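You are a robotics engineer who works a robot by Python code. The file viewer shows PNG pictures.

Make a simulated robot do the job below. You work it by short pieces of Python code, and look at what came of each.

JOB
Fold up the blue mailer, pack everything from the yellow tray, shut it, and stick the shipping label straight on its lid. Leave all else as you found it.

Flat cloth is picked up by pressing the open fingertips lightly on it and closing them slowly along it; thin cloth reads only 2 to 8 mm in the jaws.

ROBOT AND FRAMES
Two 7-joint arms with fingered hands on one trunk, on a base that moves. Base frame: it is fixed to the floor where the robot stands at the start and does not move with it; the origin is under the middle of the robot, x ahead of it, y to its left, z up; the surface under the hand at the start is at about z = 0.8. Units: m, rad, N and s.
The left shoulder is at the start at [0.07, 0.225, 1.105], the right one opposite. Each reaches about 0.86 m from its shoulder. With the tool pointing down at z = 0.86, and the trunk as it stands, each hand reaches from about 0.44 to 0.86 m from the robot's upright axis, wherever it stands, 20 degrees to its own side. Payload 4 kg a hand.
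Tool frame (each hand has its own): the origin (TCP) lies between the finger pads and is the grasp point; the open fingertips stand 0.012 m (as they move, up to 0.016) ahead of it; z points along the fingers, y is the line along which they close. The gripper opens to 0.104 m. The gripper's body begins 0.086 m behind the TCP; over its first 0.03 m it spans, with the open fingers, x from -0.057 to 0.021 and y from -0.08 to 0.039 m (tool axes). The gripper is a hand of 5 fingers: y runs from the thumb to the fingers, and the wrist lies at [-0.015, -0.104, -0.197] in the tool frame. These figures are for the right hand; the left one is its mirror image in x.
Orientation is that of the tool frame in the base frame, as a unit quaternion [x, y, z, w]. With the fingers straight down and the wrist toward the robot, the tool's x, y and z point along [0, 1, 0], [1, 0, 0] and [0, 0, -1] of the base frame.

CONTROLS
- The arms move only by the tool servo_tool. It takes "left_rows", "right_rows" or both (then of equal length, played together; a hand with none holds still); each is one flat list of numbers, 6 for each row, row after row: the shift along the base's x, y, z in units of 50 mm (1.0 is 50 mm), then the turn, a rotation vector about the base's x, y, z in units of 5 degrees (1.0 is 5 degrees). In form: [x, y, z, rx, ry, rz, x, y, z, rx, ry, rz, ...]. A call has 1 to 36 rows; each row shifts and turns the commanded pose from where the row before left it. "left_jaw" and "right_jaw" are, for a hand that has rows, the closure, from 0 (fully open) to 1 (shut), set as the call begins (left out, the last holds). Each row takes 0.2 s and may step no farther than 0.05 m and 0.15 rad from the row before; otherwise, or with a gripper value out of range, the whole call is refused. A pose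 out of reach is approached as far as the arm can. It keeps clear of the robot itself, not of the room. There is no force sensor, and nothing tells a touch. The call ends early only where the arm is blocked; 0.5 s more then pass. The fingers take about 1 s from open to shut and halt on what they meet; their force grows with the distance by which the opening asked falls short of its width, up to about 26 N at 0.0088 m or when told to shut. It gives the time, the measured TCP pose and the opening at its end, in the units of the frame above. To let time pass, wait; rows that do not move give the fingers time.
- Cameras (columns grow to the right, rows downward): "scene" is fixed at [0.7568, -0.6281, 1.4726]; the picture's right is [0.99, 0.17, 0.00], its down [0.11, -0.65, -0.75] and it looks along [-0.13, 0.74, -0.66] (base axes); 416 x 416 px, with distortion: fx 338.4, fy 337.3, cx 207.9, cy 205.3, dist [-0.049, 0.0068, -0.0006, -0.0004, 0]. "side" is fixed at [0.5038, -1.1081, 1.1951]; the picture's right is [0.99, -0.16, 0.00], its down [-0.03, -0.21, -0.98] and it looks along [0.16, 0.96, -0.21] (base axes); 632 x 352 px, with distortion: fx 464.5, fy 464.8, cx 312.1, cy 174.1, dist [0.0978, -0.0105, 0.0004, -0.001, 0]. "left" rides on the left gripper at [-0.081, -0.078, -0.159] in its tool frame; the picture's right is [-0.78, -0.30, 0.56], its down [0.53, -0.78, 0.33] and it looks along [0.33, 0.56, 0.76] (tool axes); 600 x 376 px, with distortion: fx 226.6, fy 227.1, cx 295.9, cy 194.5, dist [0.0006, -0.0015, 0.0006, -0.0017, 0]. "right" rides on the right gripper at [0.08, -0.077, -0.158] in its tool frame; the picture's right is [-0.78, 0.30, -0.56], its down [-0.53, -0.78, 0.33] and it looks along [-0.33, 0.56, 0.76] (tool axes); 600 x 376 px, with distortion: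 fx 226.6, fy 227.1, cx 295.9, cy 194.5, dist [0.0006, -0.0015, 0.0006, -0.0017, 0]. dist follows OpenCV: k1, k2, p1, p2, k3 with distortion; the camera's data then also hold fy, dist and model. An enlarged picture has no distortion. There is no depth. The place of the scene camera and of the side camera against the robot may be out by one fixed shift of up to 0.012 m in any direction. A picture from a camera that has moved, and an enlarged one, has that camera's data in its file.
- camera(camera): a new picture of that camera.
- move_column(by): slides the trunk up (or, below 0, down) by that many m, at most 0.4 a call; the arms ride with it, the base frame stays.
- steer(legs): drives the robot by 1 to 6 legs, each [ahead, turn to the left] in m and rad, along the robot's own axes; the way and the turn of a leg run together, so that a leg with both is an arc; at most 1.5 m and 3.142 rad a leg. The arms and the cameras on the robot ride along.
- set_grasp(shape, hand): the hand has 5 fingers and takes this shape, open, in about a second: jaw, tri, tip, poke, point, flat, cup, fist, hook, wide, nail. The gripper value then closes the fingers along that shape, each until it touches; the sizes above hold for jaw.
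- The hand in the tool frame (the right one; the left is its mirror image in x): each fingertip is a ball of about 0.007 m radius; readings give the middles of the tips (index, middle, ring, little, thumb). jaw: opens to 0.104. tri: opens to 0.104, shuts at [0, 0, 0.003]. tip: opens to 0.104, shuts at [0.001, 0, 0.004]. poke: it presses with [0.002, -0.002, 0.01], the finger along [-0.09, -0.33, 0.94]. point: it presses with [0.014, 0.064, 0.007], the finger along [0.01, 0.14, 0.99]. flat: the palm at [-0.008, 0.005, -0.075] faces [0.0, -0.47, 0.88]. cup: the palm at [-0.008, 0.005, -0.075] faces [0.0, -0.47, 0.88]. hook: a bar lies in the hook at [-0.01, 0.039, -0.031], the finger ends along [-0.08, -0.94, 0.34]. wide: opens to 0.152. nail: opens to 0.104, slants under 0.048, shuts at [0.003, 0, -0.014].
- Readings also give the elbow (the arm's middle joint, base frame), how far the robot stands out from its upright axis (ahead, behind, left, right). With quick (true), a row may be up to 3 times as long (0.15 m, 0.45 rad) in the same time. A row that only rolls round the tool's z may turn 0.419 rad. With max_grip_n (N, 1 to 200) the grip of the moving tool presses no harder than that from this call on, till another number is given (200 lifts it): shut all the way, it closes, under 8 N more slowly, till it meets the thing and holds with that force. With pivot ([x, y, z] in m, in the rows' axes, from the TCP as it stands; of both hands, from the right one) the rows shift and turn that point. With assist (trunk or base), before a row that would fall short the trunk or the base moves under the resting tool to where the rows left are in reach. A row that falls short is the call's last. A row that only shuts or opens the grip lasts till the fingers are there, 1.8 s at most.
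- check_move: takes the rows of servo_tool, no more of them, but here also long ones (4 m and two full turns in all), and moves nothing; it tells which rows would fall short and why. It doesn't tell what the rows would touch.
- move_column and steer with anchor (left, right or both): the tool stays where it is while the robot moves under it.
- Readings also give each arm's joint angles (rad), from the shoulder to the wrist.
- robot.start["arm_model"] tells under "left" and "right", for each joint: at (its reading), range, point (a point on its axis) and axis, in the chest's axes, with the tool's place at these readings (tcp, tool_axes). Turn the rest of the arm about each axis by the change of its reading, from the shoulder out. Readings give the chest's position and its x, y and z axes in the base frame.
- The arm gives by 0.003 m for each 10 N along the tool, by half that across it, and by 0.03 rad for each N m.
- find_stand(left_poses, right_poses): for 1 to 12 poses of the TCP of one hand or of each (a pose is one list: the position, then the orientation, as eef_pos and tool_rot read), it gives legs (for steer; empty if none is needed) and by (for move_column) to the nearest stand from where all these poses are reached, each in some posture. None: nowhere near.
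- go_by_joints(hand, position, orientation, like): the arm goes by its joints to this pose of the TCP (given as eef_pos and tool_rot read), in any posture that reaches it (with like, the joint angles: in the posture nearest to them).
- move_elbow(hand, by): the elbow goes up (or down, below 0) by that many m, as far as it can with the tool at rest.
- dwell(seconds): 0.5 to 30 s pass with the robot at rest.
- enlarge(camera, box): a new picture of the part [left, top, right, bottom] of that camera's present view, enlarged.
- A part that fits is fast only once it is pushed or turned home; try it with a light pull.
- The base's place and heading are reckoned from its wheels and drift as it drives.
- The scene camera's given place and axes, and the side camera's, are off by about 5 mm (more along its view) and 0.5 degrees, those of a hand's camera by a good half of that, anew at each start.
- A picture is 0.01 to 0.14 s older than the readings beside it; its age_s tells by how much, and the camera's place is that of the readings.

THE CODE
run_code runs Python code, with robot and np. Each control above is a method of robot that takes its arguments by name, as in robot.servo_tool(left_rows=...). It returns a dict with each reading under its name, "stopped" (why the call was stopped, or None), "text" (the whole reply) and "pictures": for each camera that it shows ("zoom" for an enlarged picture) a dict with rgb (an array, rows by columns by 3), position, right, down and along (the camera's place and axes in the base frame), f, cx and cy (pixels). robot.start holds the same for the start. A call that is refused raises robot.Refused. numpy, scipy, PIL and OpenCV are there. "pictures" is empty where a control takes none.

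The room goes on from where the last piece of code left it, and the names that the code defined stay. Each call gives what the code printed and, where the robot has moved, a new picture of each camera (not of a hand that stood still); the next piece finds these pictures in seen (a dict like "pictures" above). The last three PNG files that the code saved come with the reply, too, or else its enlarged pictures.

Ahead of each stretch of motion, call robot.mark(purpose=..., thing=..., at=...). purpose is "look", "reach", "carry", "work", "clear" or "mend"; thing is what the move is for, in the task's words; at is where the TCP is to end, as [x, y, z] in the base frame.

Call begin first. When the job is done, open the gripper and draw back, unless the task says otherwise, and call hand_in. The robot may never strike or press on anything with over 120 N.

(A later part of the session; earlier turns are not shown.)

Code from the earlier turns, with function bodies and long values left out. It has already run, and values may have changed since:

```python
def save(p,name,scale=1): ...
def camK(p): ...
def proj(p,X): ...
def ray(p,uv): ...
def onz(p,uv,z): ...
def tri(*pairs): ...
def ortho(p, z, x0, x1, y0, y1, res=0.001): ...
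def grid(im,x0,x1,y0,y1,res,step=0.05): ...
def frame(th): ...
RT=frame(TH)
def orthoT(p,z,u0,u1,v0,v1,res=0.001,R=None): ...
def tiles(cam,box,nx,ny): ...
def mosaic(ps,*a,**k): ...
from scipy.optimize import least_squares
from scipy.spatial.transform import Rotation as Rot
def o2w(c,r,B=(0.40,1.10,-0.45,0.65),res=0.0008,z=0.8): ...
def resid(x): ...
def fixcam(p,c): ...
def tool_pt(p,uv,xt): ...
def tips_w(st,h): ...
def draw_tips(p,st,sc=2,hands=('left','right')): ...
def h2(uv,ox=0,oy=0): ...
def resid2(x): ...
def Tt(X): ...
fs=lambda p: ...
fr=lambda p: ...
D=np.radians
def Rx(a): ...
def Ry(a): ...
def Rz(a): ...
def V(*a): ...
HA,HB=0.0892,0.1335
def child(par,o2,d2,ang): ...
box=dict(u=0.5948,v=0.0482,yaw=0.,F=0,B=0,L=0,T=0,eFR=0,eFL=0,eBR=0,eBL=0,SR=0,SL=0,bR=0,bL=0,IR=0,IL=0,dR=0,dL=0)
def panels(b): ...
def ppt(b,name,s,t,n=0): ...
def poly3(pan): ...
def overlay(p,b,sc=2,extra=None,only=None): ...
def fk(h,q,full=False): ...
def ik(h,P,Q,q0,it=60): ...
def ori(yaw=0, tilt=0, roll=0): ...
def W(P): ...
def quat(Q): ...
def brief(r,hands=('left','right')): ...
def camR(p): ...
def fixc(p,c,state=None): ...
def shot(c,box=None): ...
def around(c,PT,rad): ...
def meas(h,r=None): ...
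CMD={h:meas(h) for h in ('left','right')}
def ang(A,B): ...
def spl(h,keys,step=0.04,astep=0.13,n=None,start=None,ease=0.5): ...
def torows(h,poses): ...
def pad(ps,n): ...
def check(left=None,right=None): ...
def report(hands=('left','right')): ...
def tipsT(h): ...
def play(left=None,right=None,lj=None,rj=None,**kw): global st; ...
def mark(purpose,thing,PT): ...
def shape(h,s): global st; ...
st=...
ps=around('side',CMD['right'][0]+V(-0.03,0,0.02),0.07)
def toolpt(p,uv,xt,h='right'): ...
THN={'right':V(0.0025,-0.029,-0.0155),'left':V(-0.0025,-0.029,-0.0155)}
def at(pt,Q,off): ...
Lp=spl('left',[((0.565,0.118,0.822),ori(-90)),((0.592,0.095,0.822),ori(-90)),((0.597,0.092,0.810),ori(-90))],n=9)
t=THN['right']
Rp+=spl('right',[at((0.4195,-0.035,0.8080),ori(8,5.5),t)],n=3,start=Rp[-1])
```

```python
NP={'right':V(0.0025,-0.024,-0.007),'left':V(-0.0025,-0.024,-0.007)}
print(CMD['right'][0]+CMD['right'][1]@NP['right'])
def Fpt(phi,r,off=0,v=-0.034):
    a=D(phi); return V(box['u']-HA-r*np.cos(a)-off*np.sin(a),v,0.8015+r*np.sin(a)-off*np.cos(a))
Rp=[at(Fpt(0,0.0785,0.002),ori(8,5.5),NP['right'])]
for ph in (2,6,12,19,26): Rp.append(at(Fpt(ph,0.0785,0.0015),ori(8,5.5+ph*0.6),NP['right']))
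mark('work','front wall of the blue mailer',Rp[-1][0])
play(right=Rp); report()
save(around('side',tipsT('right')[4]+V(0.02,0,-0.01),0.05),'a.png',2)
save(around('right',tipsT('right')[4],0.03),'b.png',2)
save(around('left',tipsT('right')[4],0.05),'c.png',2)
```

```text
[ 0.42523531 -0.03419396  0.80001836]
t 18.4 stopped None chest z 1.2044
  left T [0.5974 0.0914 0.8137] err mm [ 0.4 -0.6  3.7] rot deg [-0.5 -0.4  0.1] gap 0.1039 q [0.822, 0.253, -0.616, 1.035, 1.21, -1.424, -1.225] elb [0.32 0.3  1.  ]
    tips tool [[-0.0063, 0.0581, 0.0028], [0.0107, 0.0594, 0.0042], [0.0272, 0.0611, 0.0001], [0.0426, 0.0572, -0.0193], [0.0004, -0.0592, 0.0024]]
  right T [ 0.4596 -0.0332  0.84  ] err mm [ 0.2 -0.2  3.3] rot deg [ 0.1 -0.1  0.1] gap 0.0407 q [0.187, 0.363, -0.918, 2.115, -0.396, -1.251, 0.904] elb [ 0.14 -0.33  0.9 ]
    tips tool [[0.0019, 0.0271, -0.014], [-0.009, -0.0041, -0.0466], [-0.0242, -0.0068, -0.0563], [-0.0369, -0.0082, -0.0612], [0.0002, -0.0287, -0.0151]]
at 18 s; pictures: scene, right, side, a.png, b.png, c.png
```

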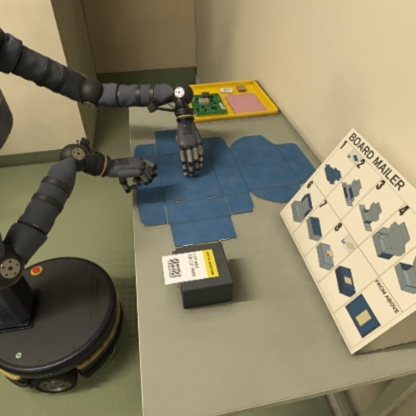

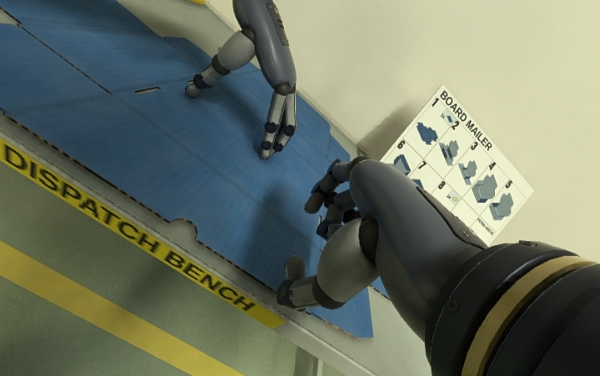

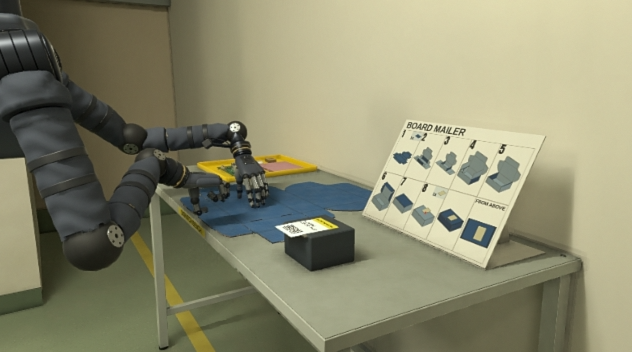

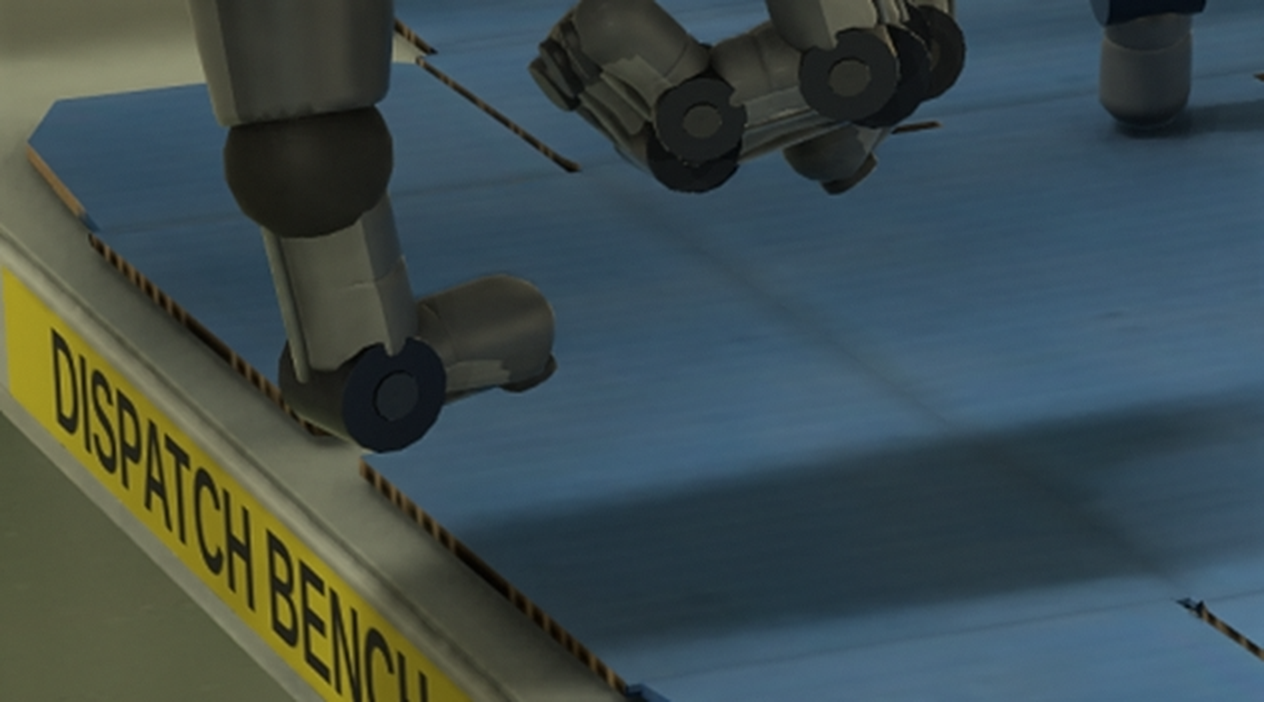

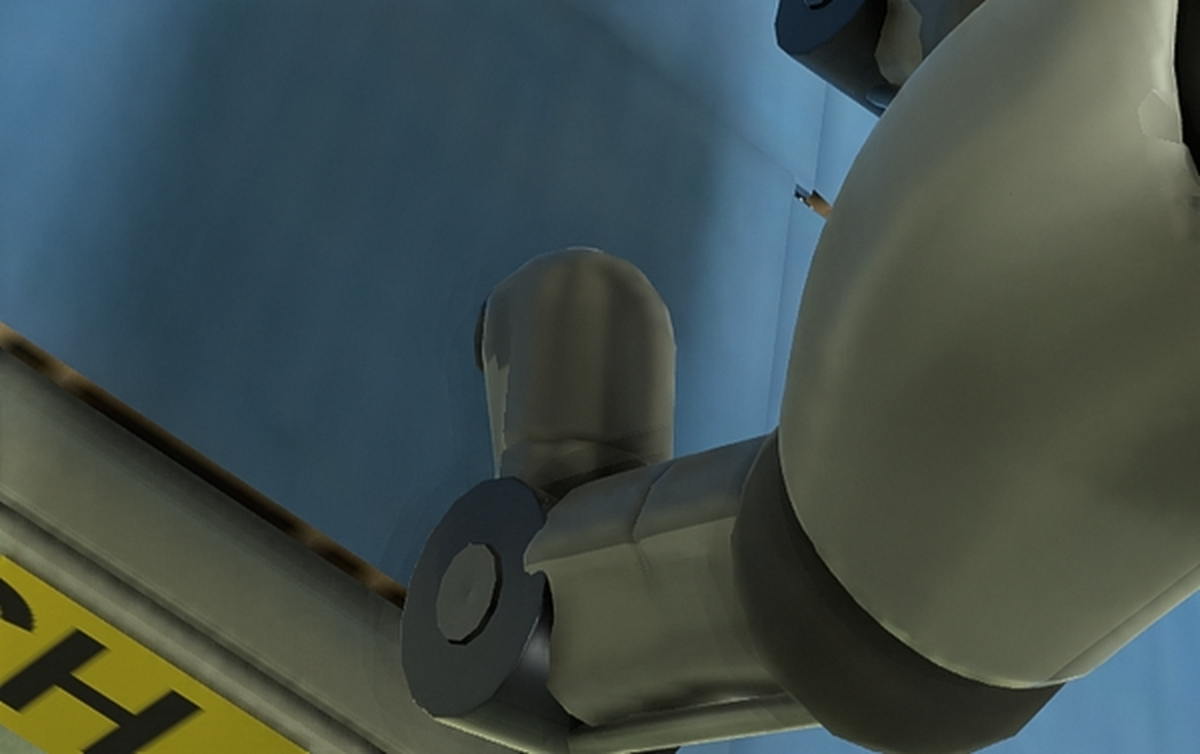

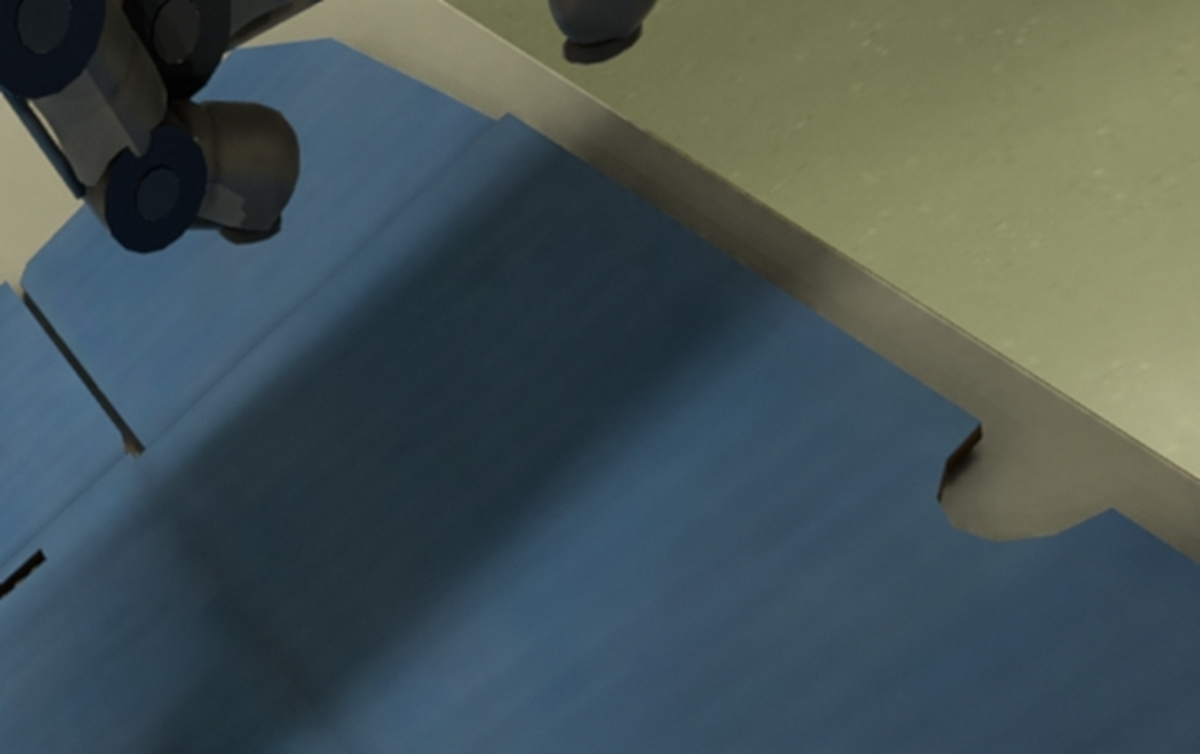

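```python
from scipy.ndimage import map_coordinates, gaussian_filter
def blueness(p):
    f=p['rgb'].astype(float); b=(f[...,2]-f[...,0])/(f.sum(-1)+30); return gaussian_filter(b,0.8)
def edge_samples(b,only=None,ds=0.01):
    out=[]; pans=panels(b)
    for n,pan in pans.items():
        if only and n not in only: continue
        q=pan[1]; c=q.mean(0)
        for i in range(len(q)):
            a_,b_=q[i],q[(i+1)%len(q)]; L=np.linalg.norm(b_-a_)
            if L<0.008: continue
            d=(b_-a_)/L; nn=np.array([d[1],-d[0]]); nn*=np.sign(nn@((a_+b_)/2-c))
            for t in np.arange(ds/2,L-0.002,ds): out.append((n,*(a_+d*t),*d,*nn))
    return out
def samp3(b,S,off=0):
    pans=panels(b); X=[];Dd=[];N=[];Nn=[]
    for n,s,t,d0,d1,n0,n1 in S:
        o,e1,e2,nn=pans[n][0]; X.append(o+s*e1+t*e2); Dd.append(d0*e1+d1*e2); N.append(n0*e1+n1*e2); Nn.append(nn)
    return [np.array(a)@RT.T for a in (X,Dd,N,Nn)]
def fitbox(b,pics,keys,only=None,rng=(0.012,0.006,0.003,0.002),thr=0.06,verbose=True):
    b=dict(b); S=edge_samples(b,only); BL=[blueness(p) for p in pics]
    sc=np.array([0.001 if k in 'uvz' else 0.5 for k in keys])
    for rg in rng:
        X,Dd,N,Nn=samp3(b,S); data=[]
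        for p,bl in zip(pics,BL):
            sg=np.sign(((p['position']-X)*Nn).sum(1))[:,None]*0.0015; Xs=X+sg*Nn
            uv=proj(p,Xs); tu=proj(p,Xs+0.001*Dd)-uv; no=proj(p,Xs+0.001*N)-uv
            tu/=np.linalg.norm(tu,axis=1,keepdims=True); nr=np.c_[tu[:,1],-tu[:,0]]; nr*=np.sign((nr*no).sum(1))[:,None]
            ppm=p['f']/((Xs-p['position'])@p['along']); H,Wd=bl.shape; idx=[];tg=[]
            for i in range(len(S)):
                if np.isnan(uv[i]).any() or not(5<uv[i,0]<Wd-5 and 5<uv[i,1]<H-5): continue
                R_=max(2.5,rg*ppm[i]); ts=np.arange(-R_-2,R_+2.01,0.5); pts=uv[i]+ts[:,None]*nr[i]
                v=map_coordinates(bl,[pts[:,1],pts[:,0]],order=1,mode='nearest'); g=v[:-8]-v[8:]; g=np.where(v[:-8]>0.10,g,0); j=np.argmax(g)
                if g[j]>thr and 0<j<len(g)-1:
                    mid=(v[j]+v[j+8])/2; k=j+np.argmin(abs(v[j:j+9]-mid)); idx.append(i); tg.append(pts[k])
            if idx: idx=np.array(idx); data.append((p,idx,np.array(tg),nr[idx],ppm[idx],sg[idx]))
        x0=np.array([b.get(k,0) for k in keys],float)
        def res(z):
            c=dict(b); c.update(dict(zip(keys,x0+z*sc))); X,_,_,Nn=samp3(c,S); r=[]
            for p,idx,tg,nr,ppm,sg in data: r.append(((proj(p,X[idx]+sg*Nn[idx])-tg)*nr).sum(1)/ppm*1000)
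            return np.nan_to_num(np.r_[np.concatenate(r),z*0.02])
        s=least_squares(res,np.zeros(len(keys)),loss='cauchy',f_scale=max(0.7,rg*250),max_nfev=25); b.update(dict(zip(keys,[float(a) for a in x0+s.x*sc])))
    r=res(s.x)[:-len(keys)]
    if verbose: print({k:round(b[k],4 if k in 'uvz' else 1) for k in keys},'n',len(r),'med |r| mm %.2f'%np.median(abs(r)))
    return b
pS=shot('scene',[120,110,320,270]); pL=shot('left',[200,0,600,376]); pR=shot('right',[0,0,420,350])
for pics in ([pS],[pL],[pR]): b2=fitbox(box,pics,['u','v','yaw'])
box=fitbox(box,[pS,pL,pR],['u','v','yaw'])
save(overlay(pS,box,2.5),'a.png'); save(overlay(pL,box),'b.png')
```

```text
{'u': 0.5987, 'v': 0.048, 'yaw': 0.8} n 194 med |r| mm 0.70
{'u': 0.5984, 'v': 0.0434, 'yaw': 0.8} n 88 med |r| mm 0.78
{'u': 0.6024, 'v': 0.0485, 'yaw': 0.7} n 131 med |r| mm 0.32
{'u': 0.5987, 'v': 0.0478, 'yaw': 0.8} n 376 med |r| mm 0.86
at 18 s; pictures: a.png, b.png
```

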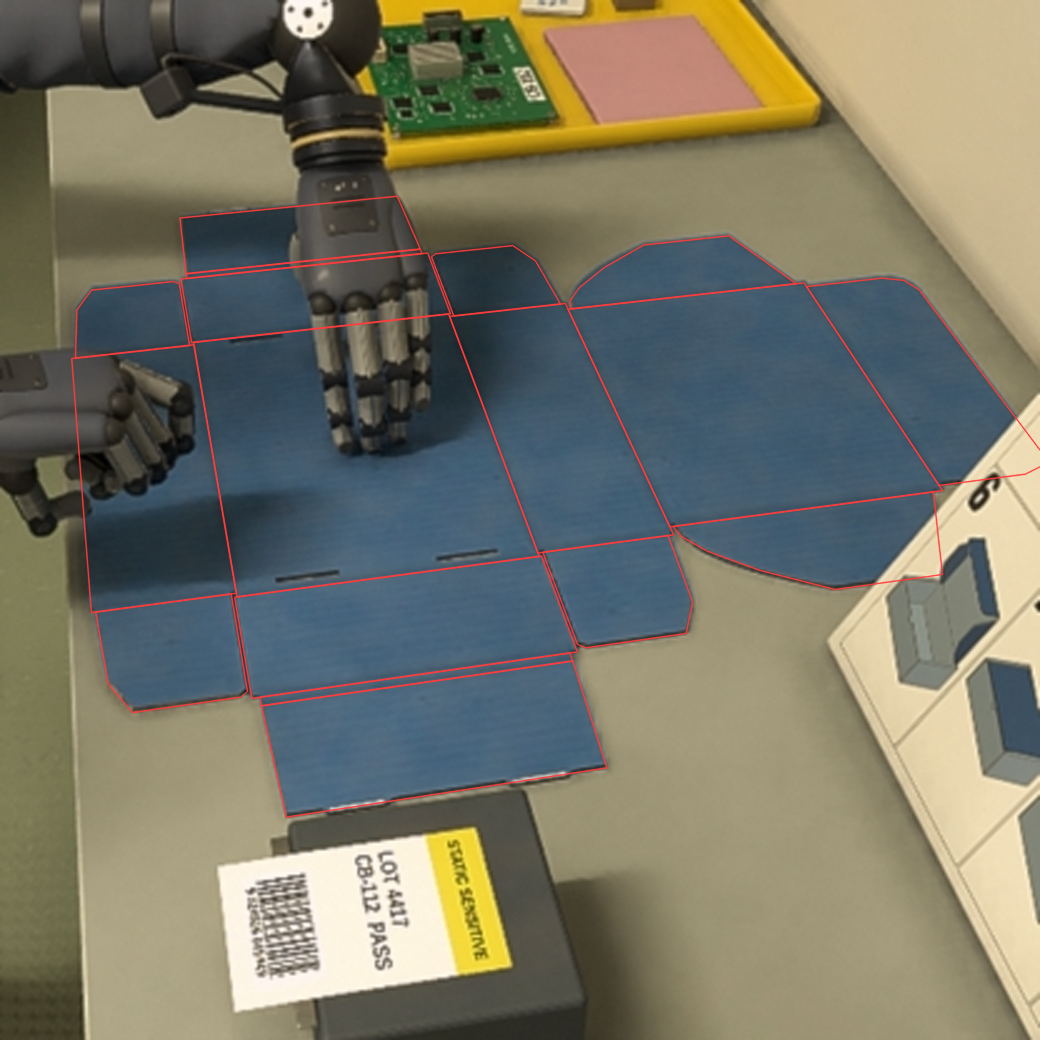

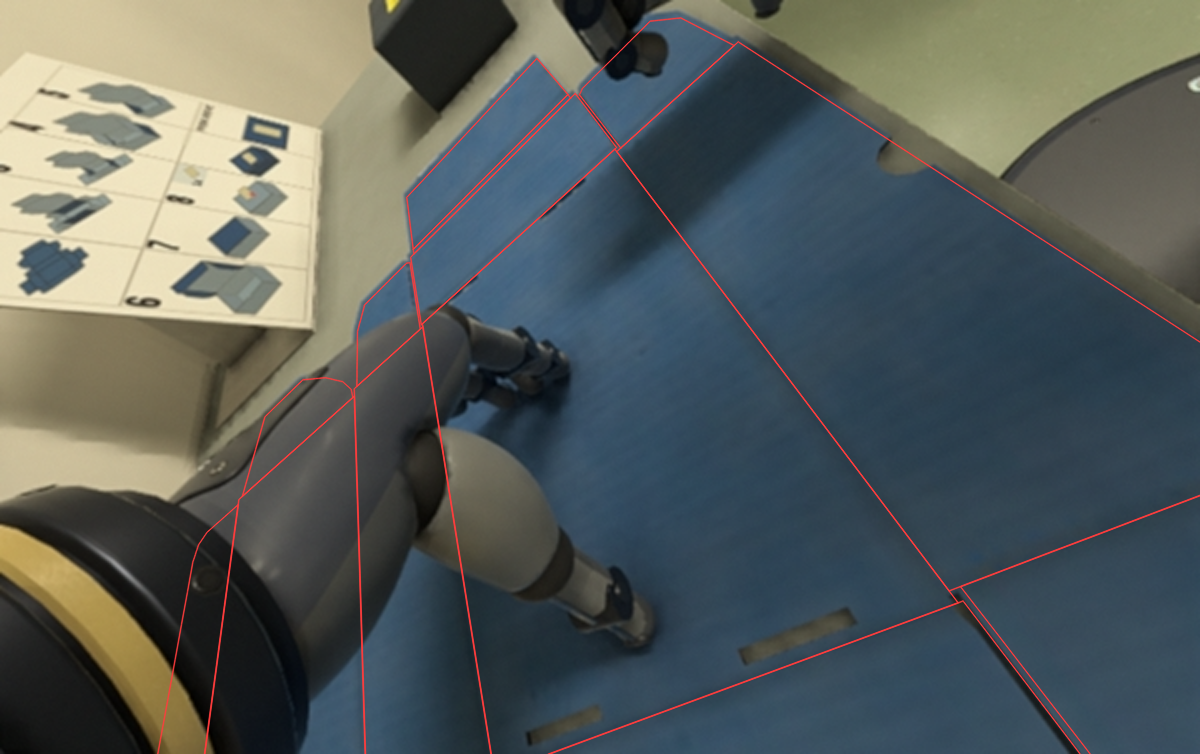

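```python
tl=tipsT('left'); print(tl)
save(around('side',tl[1]+V(0,0.03,0.005),0.04),'a.png',2)
save(around('right',tl[1],0.03),'b.png',2)
save(around('right',tl[4],0.03),'c.png',2)
for h in ('left','right'):
    P,Q=fk(h,st[h+'_joint angles']); Cx=np.array(st['chest axes']).T; print(h,Tt(Cx@P+np.array(st['chest position'])),CMD[h][0])
```

```text
[[0.5912342  0.03323707 0.81140191]
 [0.60824485 0.03195172 0.81012295]
 [0.62472085 0.03031684 0.81434417]
 [0.63998993 0.03442251 0.83380512]
 [0.59774774 0.15054644 0.81075039]]
left [0.5967 0.0922 0.813 ] [0.597 0.092 0.81 ]
right [ 0.4589 -0.032   0.8389] [ 0.45940348 -0.03300875  0.83667319]
at 18 s; pictures: a.png, b.png, c.png
```

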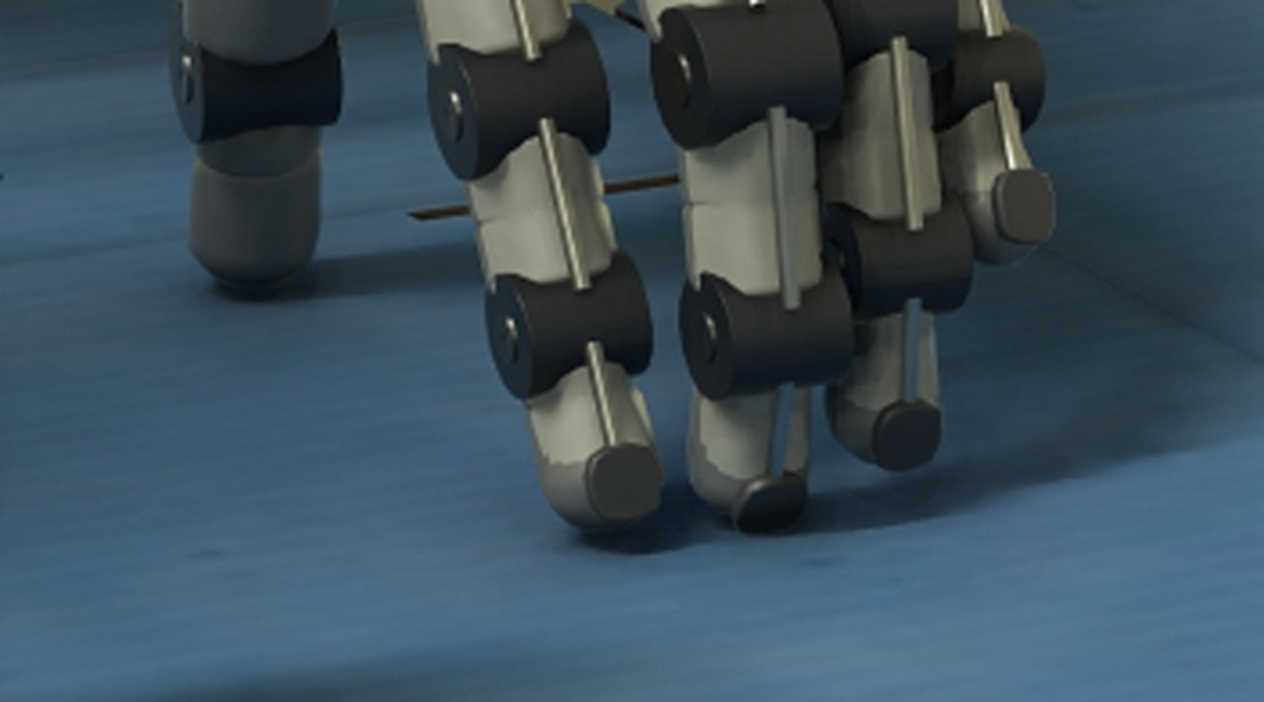

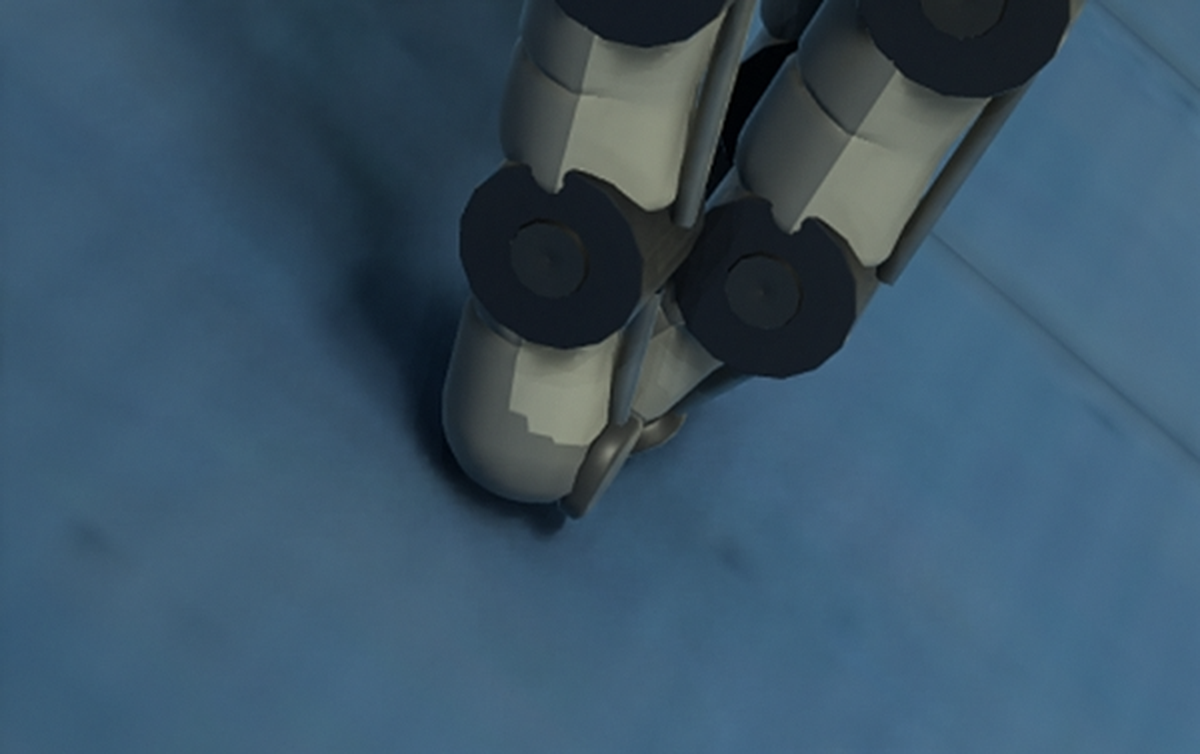

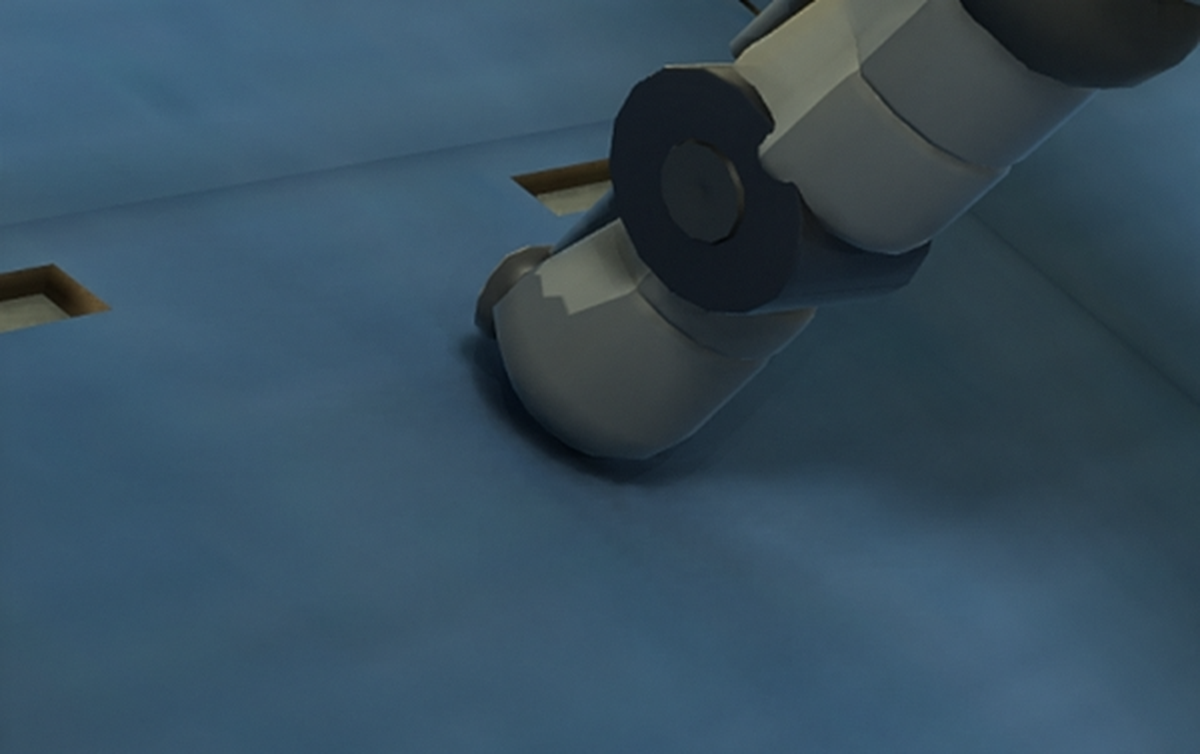

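```python
for h in ('left','right'):
    r=robot.check_move(**{h+'_rows':[0,0,0,0,0,0]})
    k=[k for k in r if 'fingertips' in k][0]; a=np.array(r[k])@RT
    tt=np.array(st[h+'_fingertips'])
    print(h,'vs CMD',np.round((a-(CMD[h][0]+tt@CMD[h][1].T))*1000,1).mean(0),'vs meas',np.round((a-tipsT(h))*1000,1).mean(0))
```

```text
left vs CMD [-0.5   0.8   0.04] vs meas [-0.96  1.42 -4.08]
right vs CMD [ 0.2  -0.2   0.36] vs meas [ 0.    0.08 -2.9 ]
at 18 s; pictures: scene, side
```

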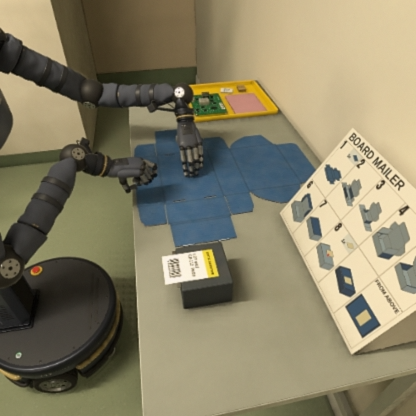

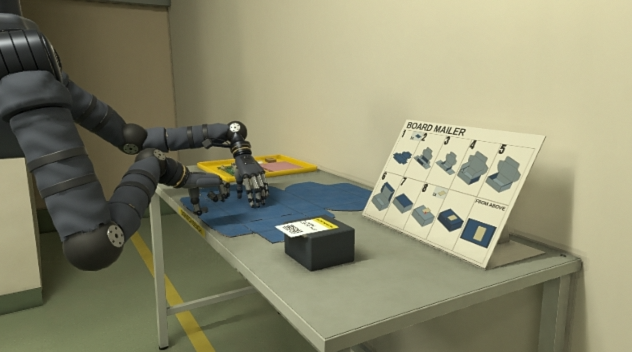

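```python
r=robot.camera(camera='side'); print(r['text'])
def refresh():
    global st
    r=robot.camera(camera='side'); st={**st,**{k:v for k,v in r.items() if k not in('pictures','stopped','text')}}
refresh(); report()
```

```text
taken
t 18.4 stopped None chest z 1.2044
  left T [0.5974 0.0914 0.8137] err mm [ 0.4 -0.6  3.7] rot deg [-0.5 -0.4  0.1] gap 0.1039 q [0.822, 0.253, -0.616, 1.035, 1.21, -1.424, -1.225] elb [0.32 0.3  1.  ]
    tips tool [[-0.0063, 0.0581, 0.0028], [0.0107, 0.0594, 0.0042], [0.0272, 0.0611, 0.0001], [0.0426, 0.0572, -0.0193], [0.0004, -0.0592, 0.0024]]
  right T [ 0.4596 -0.0332  0.84  ] err mm [ 0.2 -0.2  3.3] rot deg [ 0.1 -0.1  0.1] gap 0.0407 q [0.187, 0.363, -0.918, 2.115, -0.396, -1.251, 0.904] elb [ 0.14 -0.33  0.9 ]
    tips tool [[0.0019, 0.0271, -0.014], [-0.009, -0.0041, -0.0466], [-0.0242, -0.0068, -0.0563], [-0.0369, -0.0082, -0.0612], [0.0002, -0.0287, -0.0151]]
at 18 s; pictures: none, as the robot has not moved
```

```python
mark('mend','floor of the blue mailer',(0.61,0.083,0.79))
shape('left','wide'); report(); print(tipsT('left'))
save(around('right',(0.6,0.09,0.83),0.11),'a.png',2)
```

```text
t 19.3 stopped None chest z 1.2044
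  left T [0.595  0.0931 0.8103] err mm [-2.   1.1  0.3] rot deg [ 0.1 -0.1  0.1] gap 0.1511 q [0.822, 0.251, -0.621, 1.033, 1.204, -1.428, -1.225] elb [0.32 0.3  0.99]
    tips tool [[-0.0062, 0.082, -0.014], [0.0116, 0.0823, -0.012], [0.0284, 0.0788, -0.0132], [0.0446, 0.0741, -0.0333], [-0.0009, -0.0829, -0.0148]]
  right T [ 0.4597 -0.0333  0.8398] err mm [ 0.3 -0.3  3.1] rot deg [ 0.1 -0.1  0.1] gap 0.0407 q [0.185, 0.363, -0.916, 2.115, -0.396, -1.251, 0.904] elb [ 0.14 -0.33  0.9 ]
    tips tool [[0.0019, 0.0271, -0.014], [-0.009, -0.0041, -0.0466], [-0.0242, -0.0068, -0.0563], [-0.0369, -0.0082, -0.0612], [0.0002, -0.0287, -0.0151]]
[[0.58886703 0.01103145 0.82415425]
 [0.6066721  0.01076304 0.8221953 ]
 [0.62346364 0.01428789 0.82344008]
 [0.63960923 0.01898147 0.84358531]
 [0.59390158 0.17593819 0.82523051]]
at 19 s; pictures: scene, left, side, a.png
```

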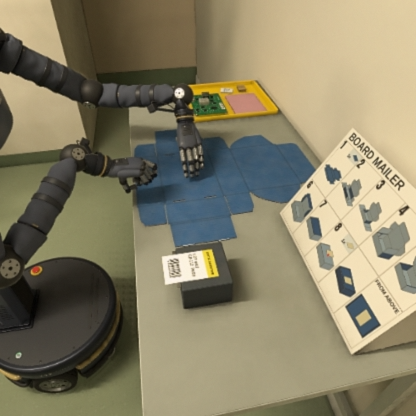

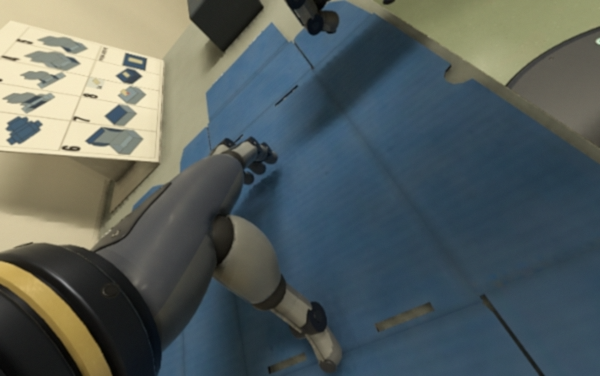

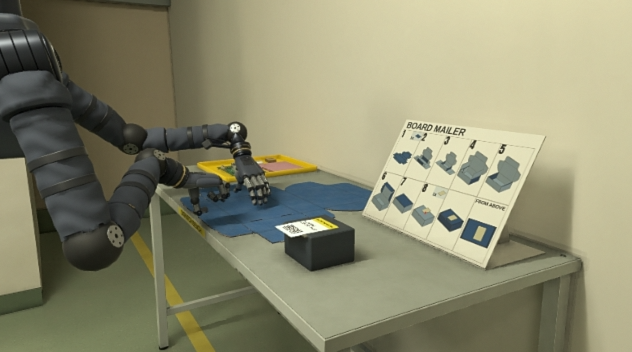

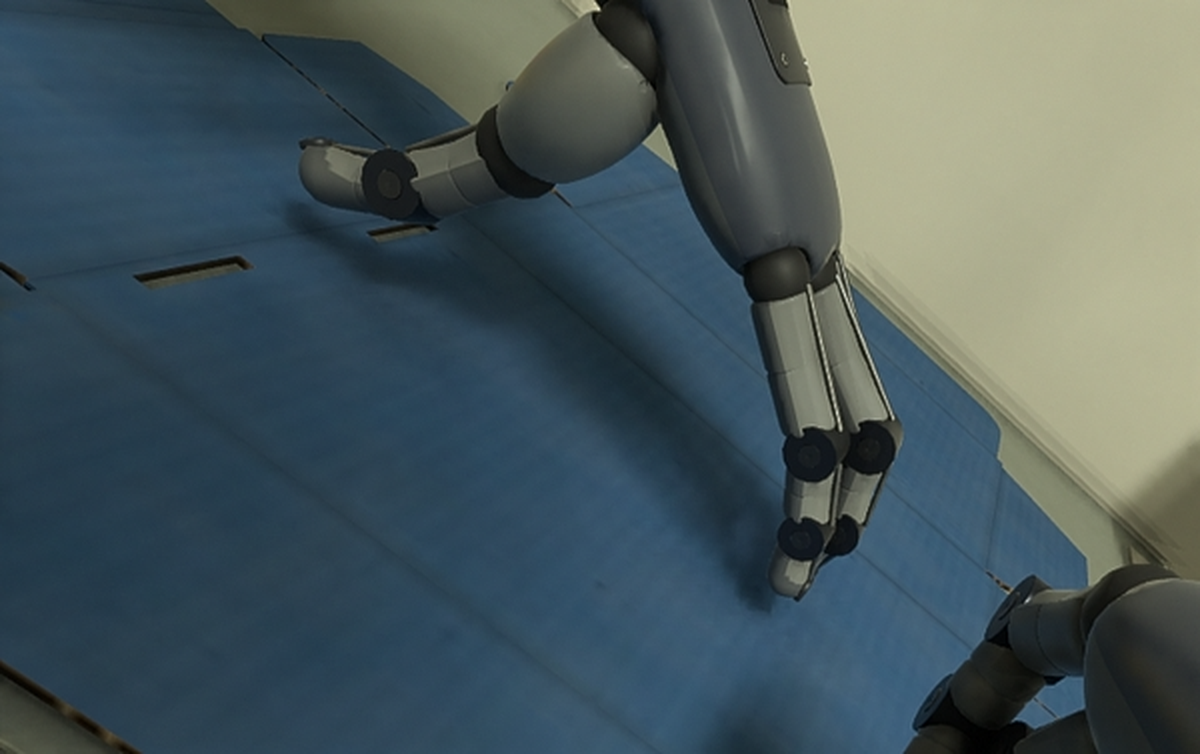

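```python
mark('work','blue mailer: slide its front wall over the edge',(0.574,0.093,0.7925))
Lp=spl('left',[((0.610,0.076,0.806),ori(-90,0.7)),((0.612,0.075,0.7925),ori(-90,0.7))],n=4)
Lp+=[Lp[-1]]
Lp+=spl('left',[((0.574,0.093,0.7925),ori(-90,0.7))],n=7,start=Lp[-1])
t=THN['right']
Rp=spl('right',[at((0.385,-0.025,0.835),ori(12,30),t),at((0.366,-0.017,0.786),ori(15,40),t)],n=7)
if check(Lp,Rp): play(Lp,Rp); report()
pS=shot('scene',[120,110,320,270])
b2=dict(box); b2.update(u=box['u']-0.036,v=box['v']+0.017)
b2=fitbox(b2,[pS],['u','v','yaw'],rng=(0.02,0.012,0.006,0.003))
save(overlay(pS,b2,2.5),'a.png')
save(overlay(around('side',(0.42,0,0.81),0.09),b2),'c.png')
```

```text
check(12 rows): every row is in reach
t 22.2 stopped None chest z 1.2044
  left T [0.5749 0.0909 0.7961] err mm [ 0.9 -2.1  3.6] rot deg [-0.1 -0.3 -0.2] gap 0.1518 q [0.742, 0.281, -0.613, 1.126, 1.204, -1.408, -1.211] elb [0.3  0.3  0.98]
    tips tool [[-0.0062, 0.082, -0.014], [0.0111, 0.0832, -0.014], [0.0277, 0.0839, -0.0168], [0.0462, 0.0783, -0.0385], [0.0004, -0.0839, -0.016]]
  right T [ 0.3973 -0.0118  0.794 ] err mm [-0.5 -0.7  1.2] rot deg [ 0.  -0.2  0. ] gap 0.0407 q [-0.066, 0.456, -1.058, 1.991, -1.126, -0.864, 1.393] elb [ 0.06 -0.36  0.9 ]
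    tips tool [[0.0019, 0.0271, -0.014], [-0.009, -0.0041, -0.0466], [-0.0242, -0.0068, -0.0563], [-0.0369, -0.0082, -0.0612], [0.0002, -0.0287, -0.0151]]
{'u': 0.5606, 'v': 0.0478, 'yaw': 0.8} n 69 med |r| mm 0.84
at 22 s; pictures: scene, right, left, side, a.png, c.png
```

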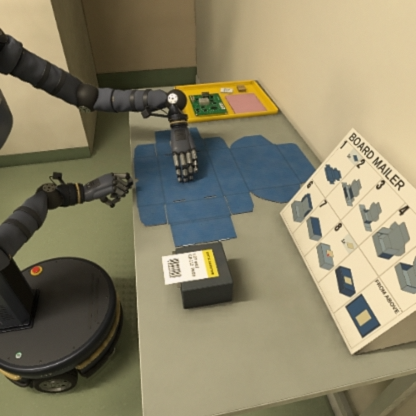

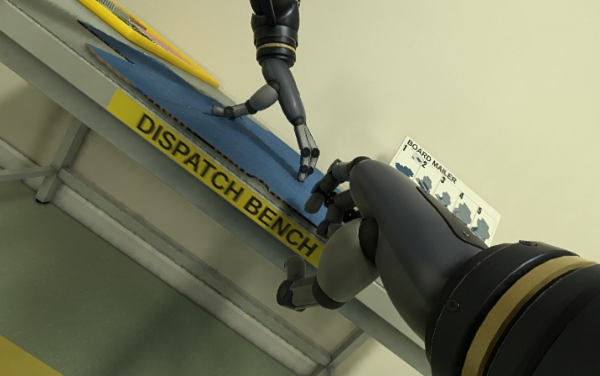

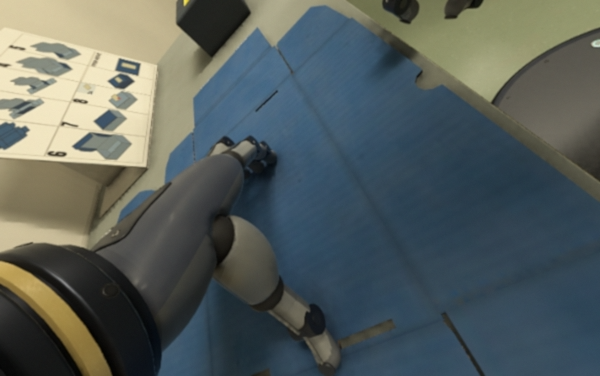

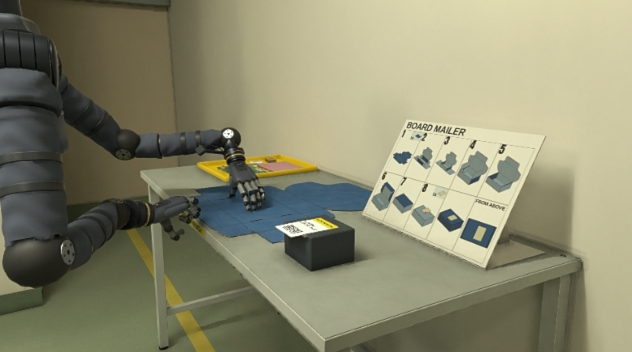

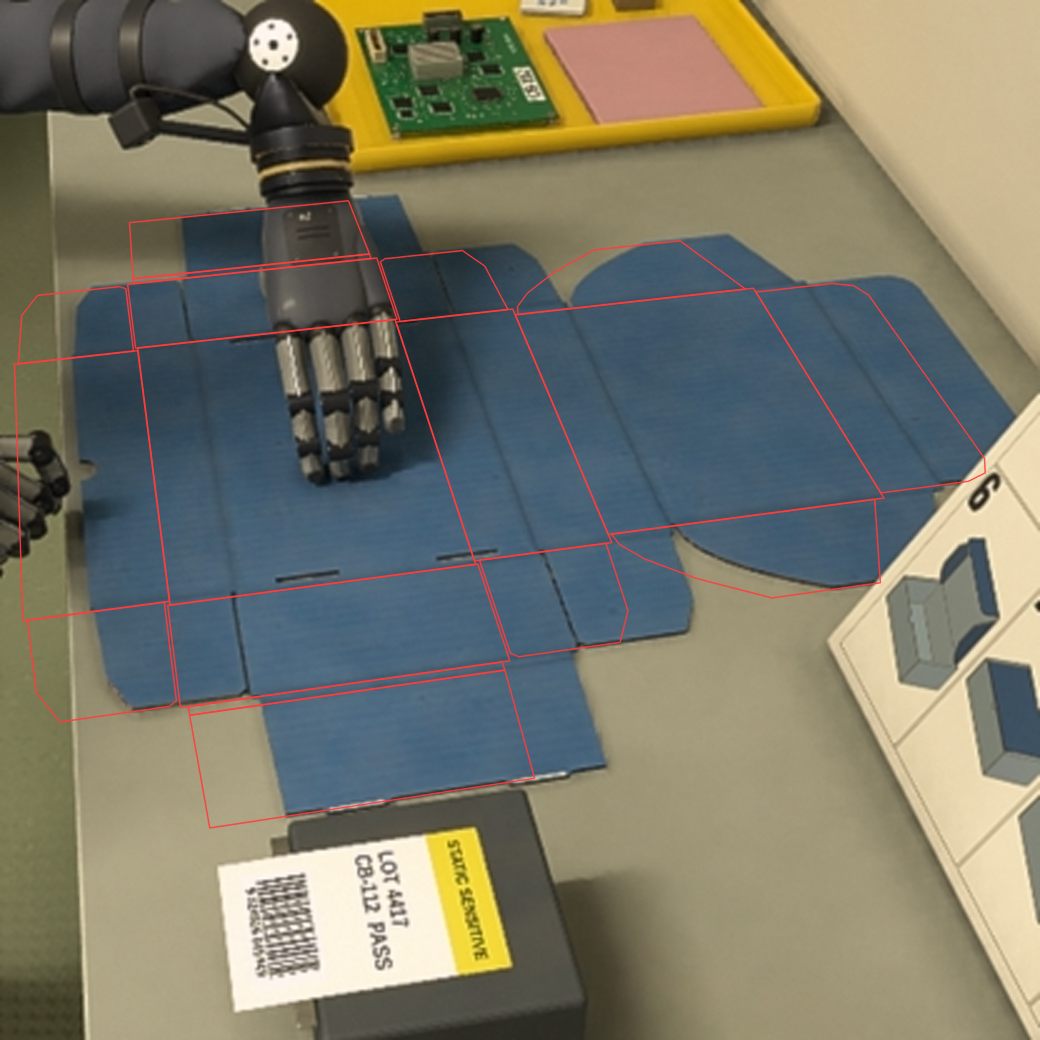

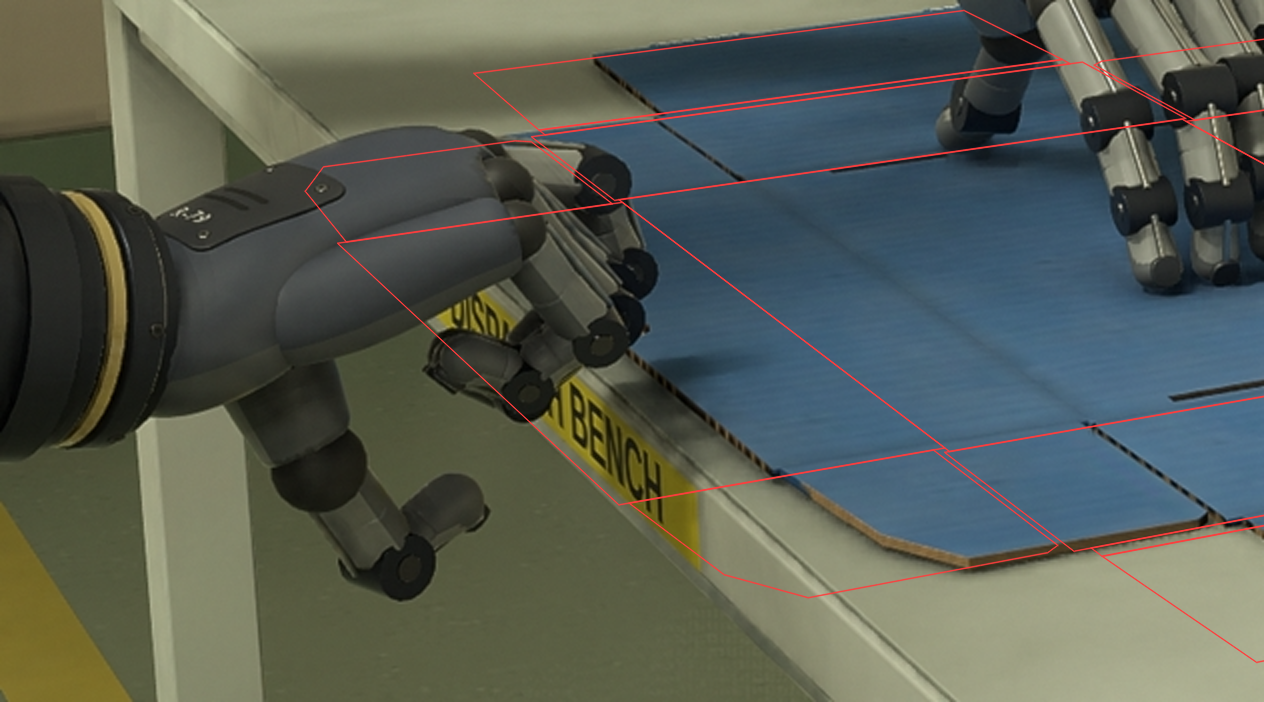

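```python
box=fitbox(box,[pS],['u','v','yaw'])
def bx(a,b,z,B=None):
    B=B or box; return V(B['u'],B['v'],0)+Rz(D(B['yaw']))@V(a,b,0)+V(0,0,z)
def Fpt(phi,r,off=0,b=-0.08):
    a=D(phi); return bx(-HA-r*np.cos(a)-off*np.sin(a),b,0.8015+r*np.sin(a)-off*np.cos(a))
Qn=ori(5,7); n_=NP['right']
mark('mend','front wall of the blue mailer',at(Fpt(0,0.087,0.003),Qn,n_)[0])
Lp=spl('left',[((0.578,0.091,0.806),ori(-90,0.7)),((0.607,0.083,0.806),ori(-90,0.7)),((0.611,0.082,0.7895),ori(-90,0.7))],n=8)
Rp=spl('right',[at((0.388,-0.028,0.812),ori(10,25),n_),at(Fpt(0,0.090,-0.008),Qn,n_),at(Fpt(0,0.087,0.0030),Qn,n_)],n=8)
ok=check(Lp,Rp)
if ok:
    play(Lp,Rp); report()
    save(around('side',tipsT('right')[4]+V(0.015,0,0),0.035),'a.png',2)
    save(around('left',tipsT('right')[4],0.04),'b.png',2)
```

```text
{'u': 0.5987, 'v': 0.048, 'yaw': 0.8} n 221 med |r| mm 0.68
check(8 rows): every row is in reach
t 24.3 stopped None chest z 1.2046
  left T [0.6099 0.0832 0.7954] err mm [-1.1  1.2  5.9] rot deg [-0.2 -0.3 -0. ] gap 0.1518 q [0.862, 0.187, -0.616, 0.864, 1.203, -1.381, -1.319] elb [0.33 0.28 1.01]
    tips tool [[-0.0062, 0.082, -0.014], [0.012, 0.0836, -0.014], [0.0277, 0.0839, -0.0168], [0.0462, 0.0783, -0.0385], [0.0004, -0.0839, -0.016]]
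  right T [ 0.4467 -0.0342  0.7967] err mm [-1.7  0.6  2.2] rot deg [-0.1  0.2 -0. ] gap 0.0407 q [0.209, 0.286, -0.866, 2.012, -0.213, -1.401, 0.841] elb [ 0.15 -0.3   0.89]
    tips tool [[0.0019, 0.0271, -0.014], [-0.009, -0.0041, -0.0466], [-0.0242, -0.0068, -0.0563], [-0.0369, -0.0082, -0.0612], [-0.0005, -0.0278, -0.0151]]
at 24 s; pictures: scene, right, left, side, a.png, b.png
```

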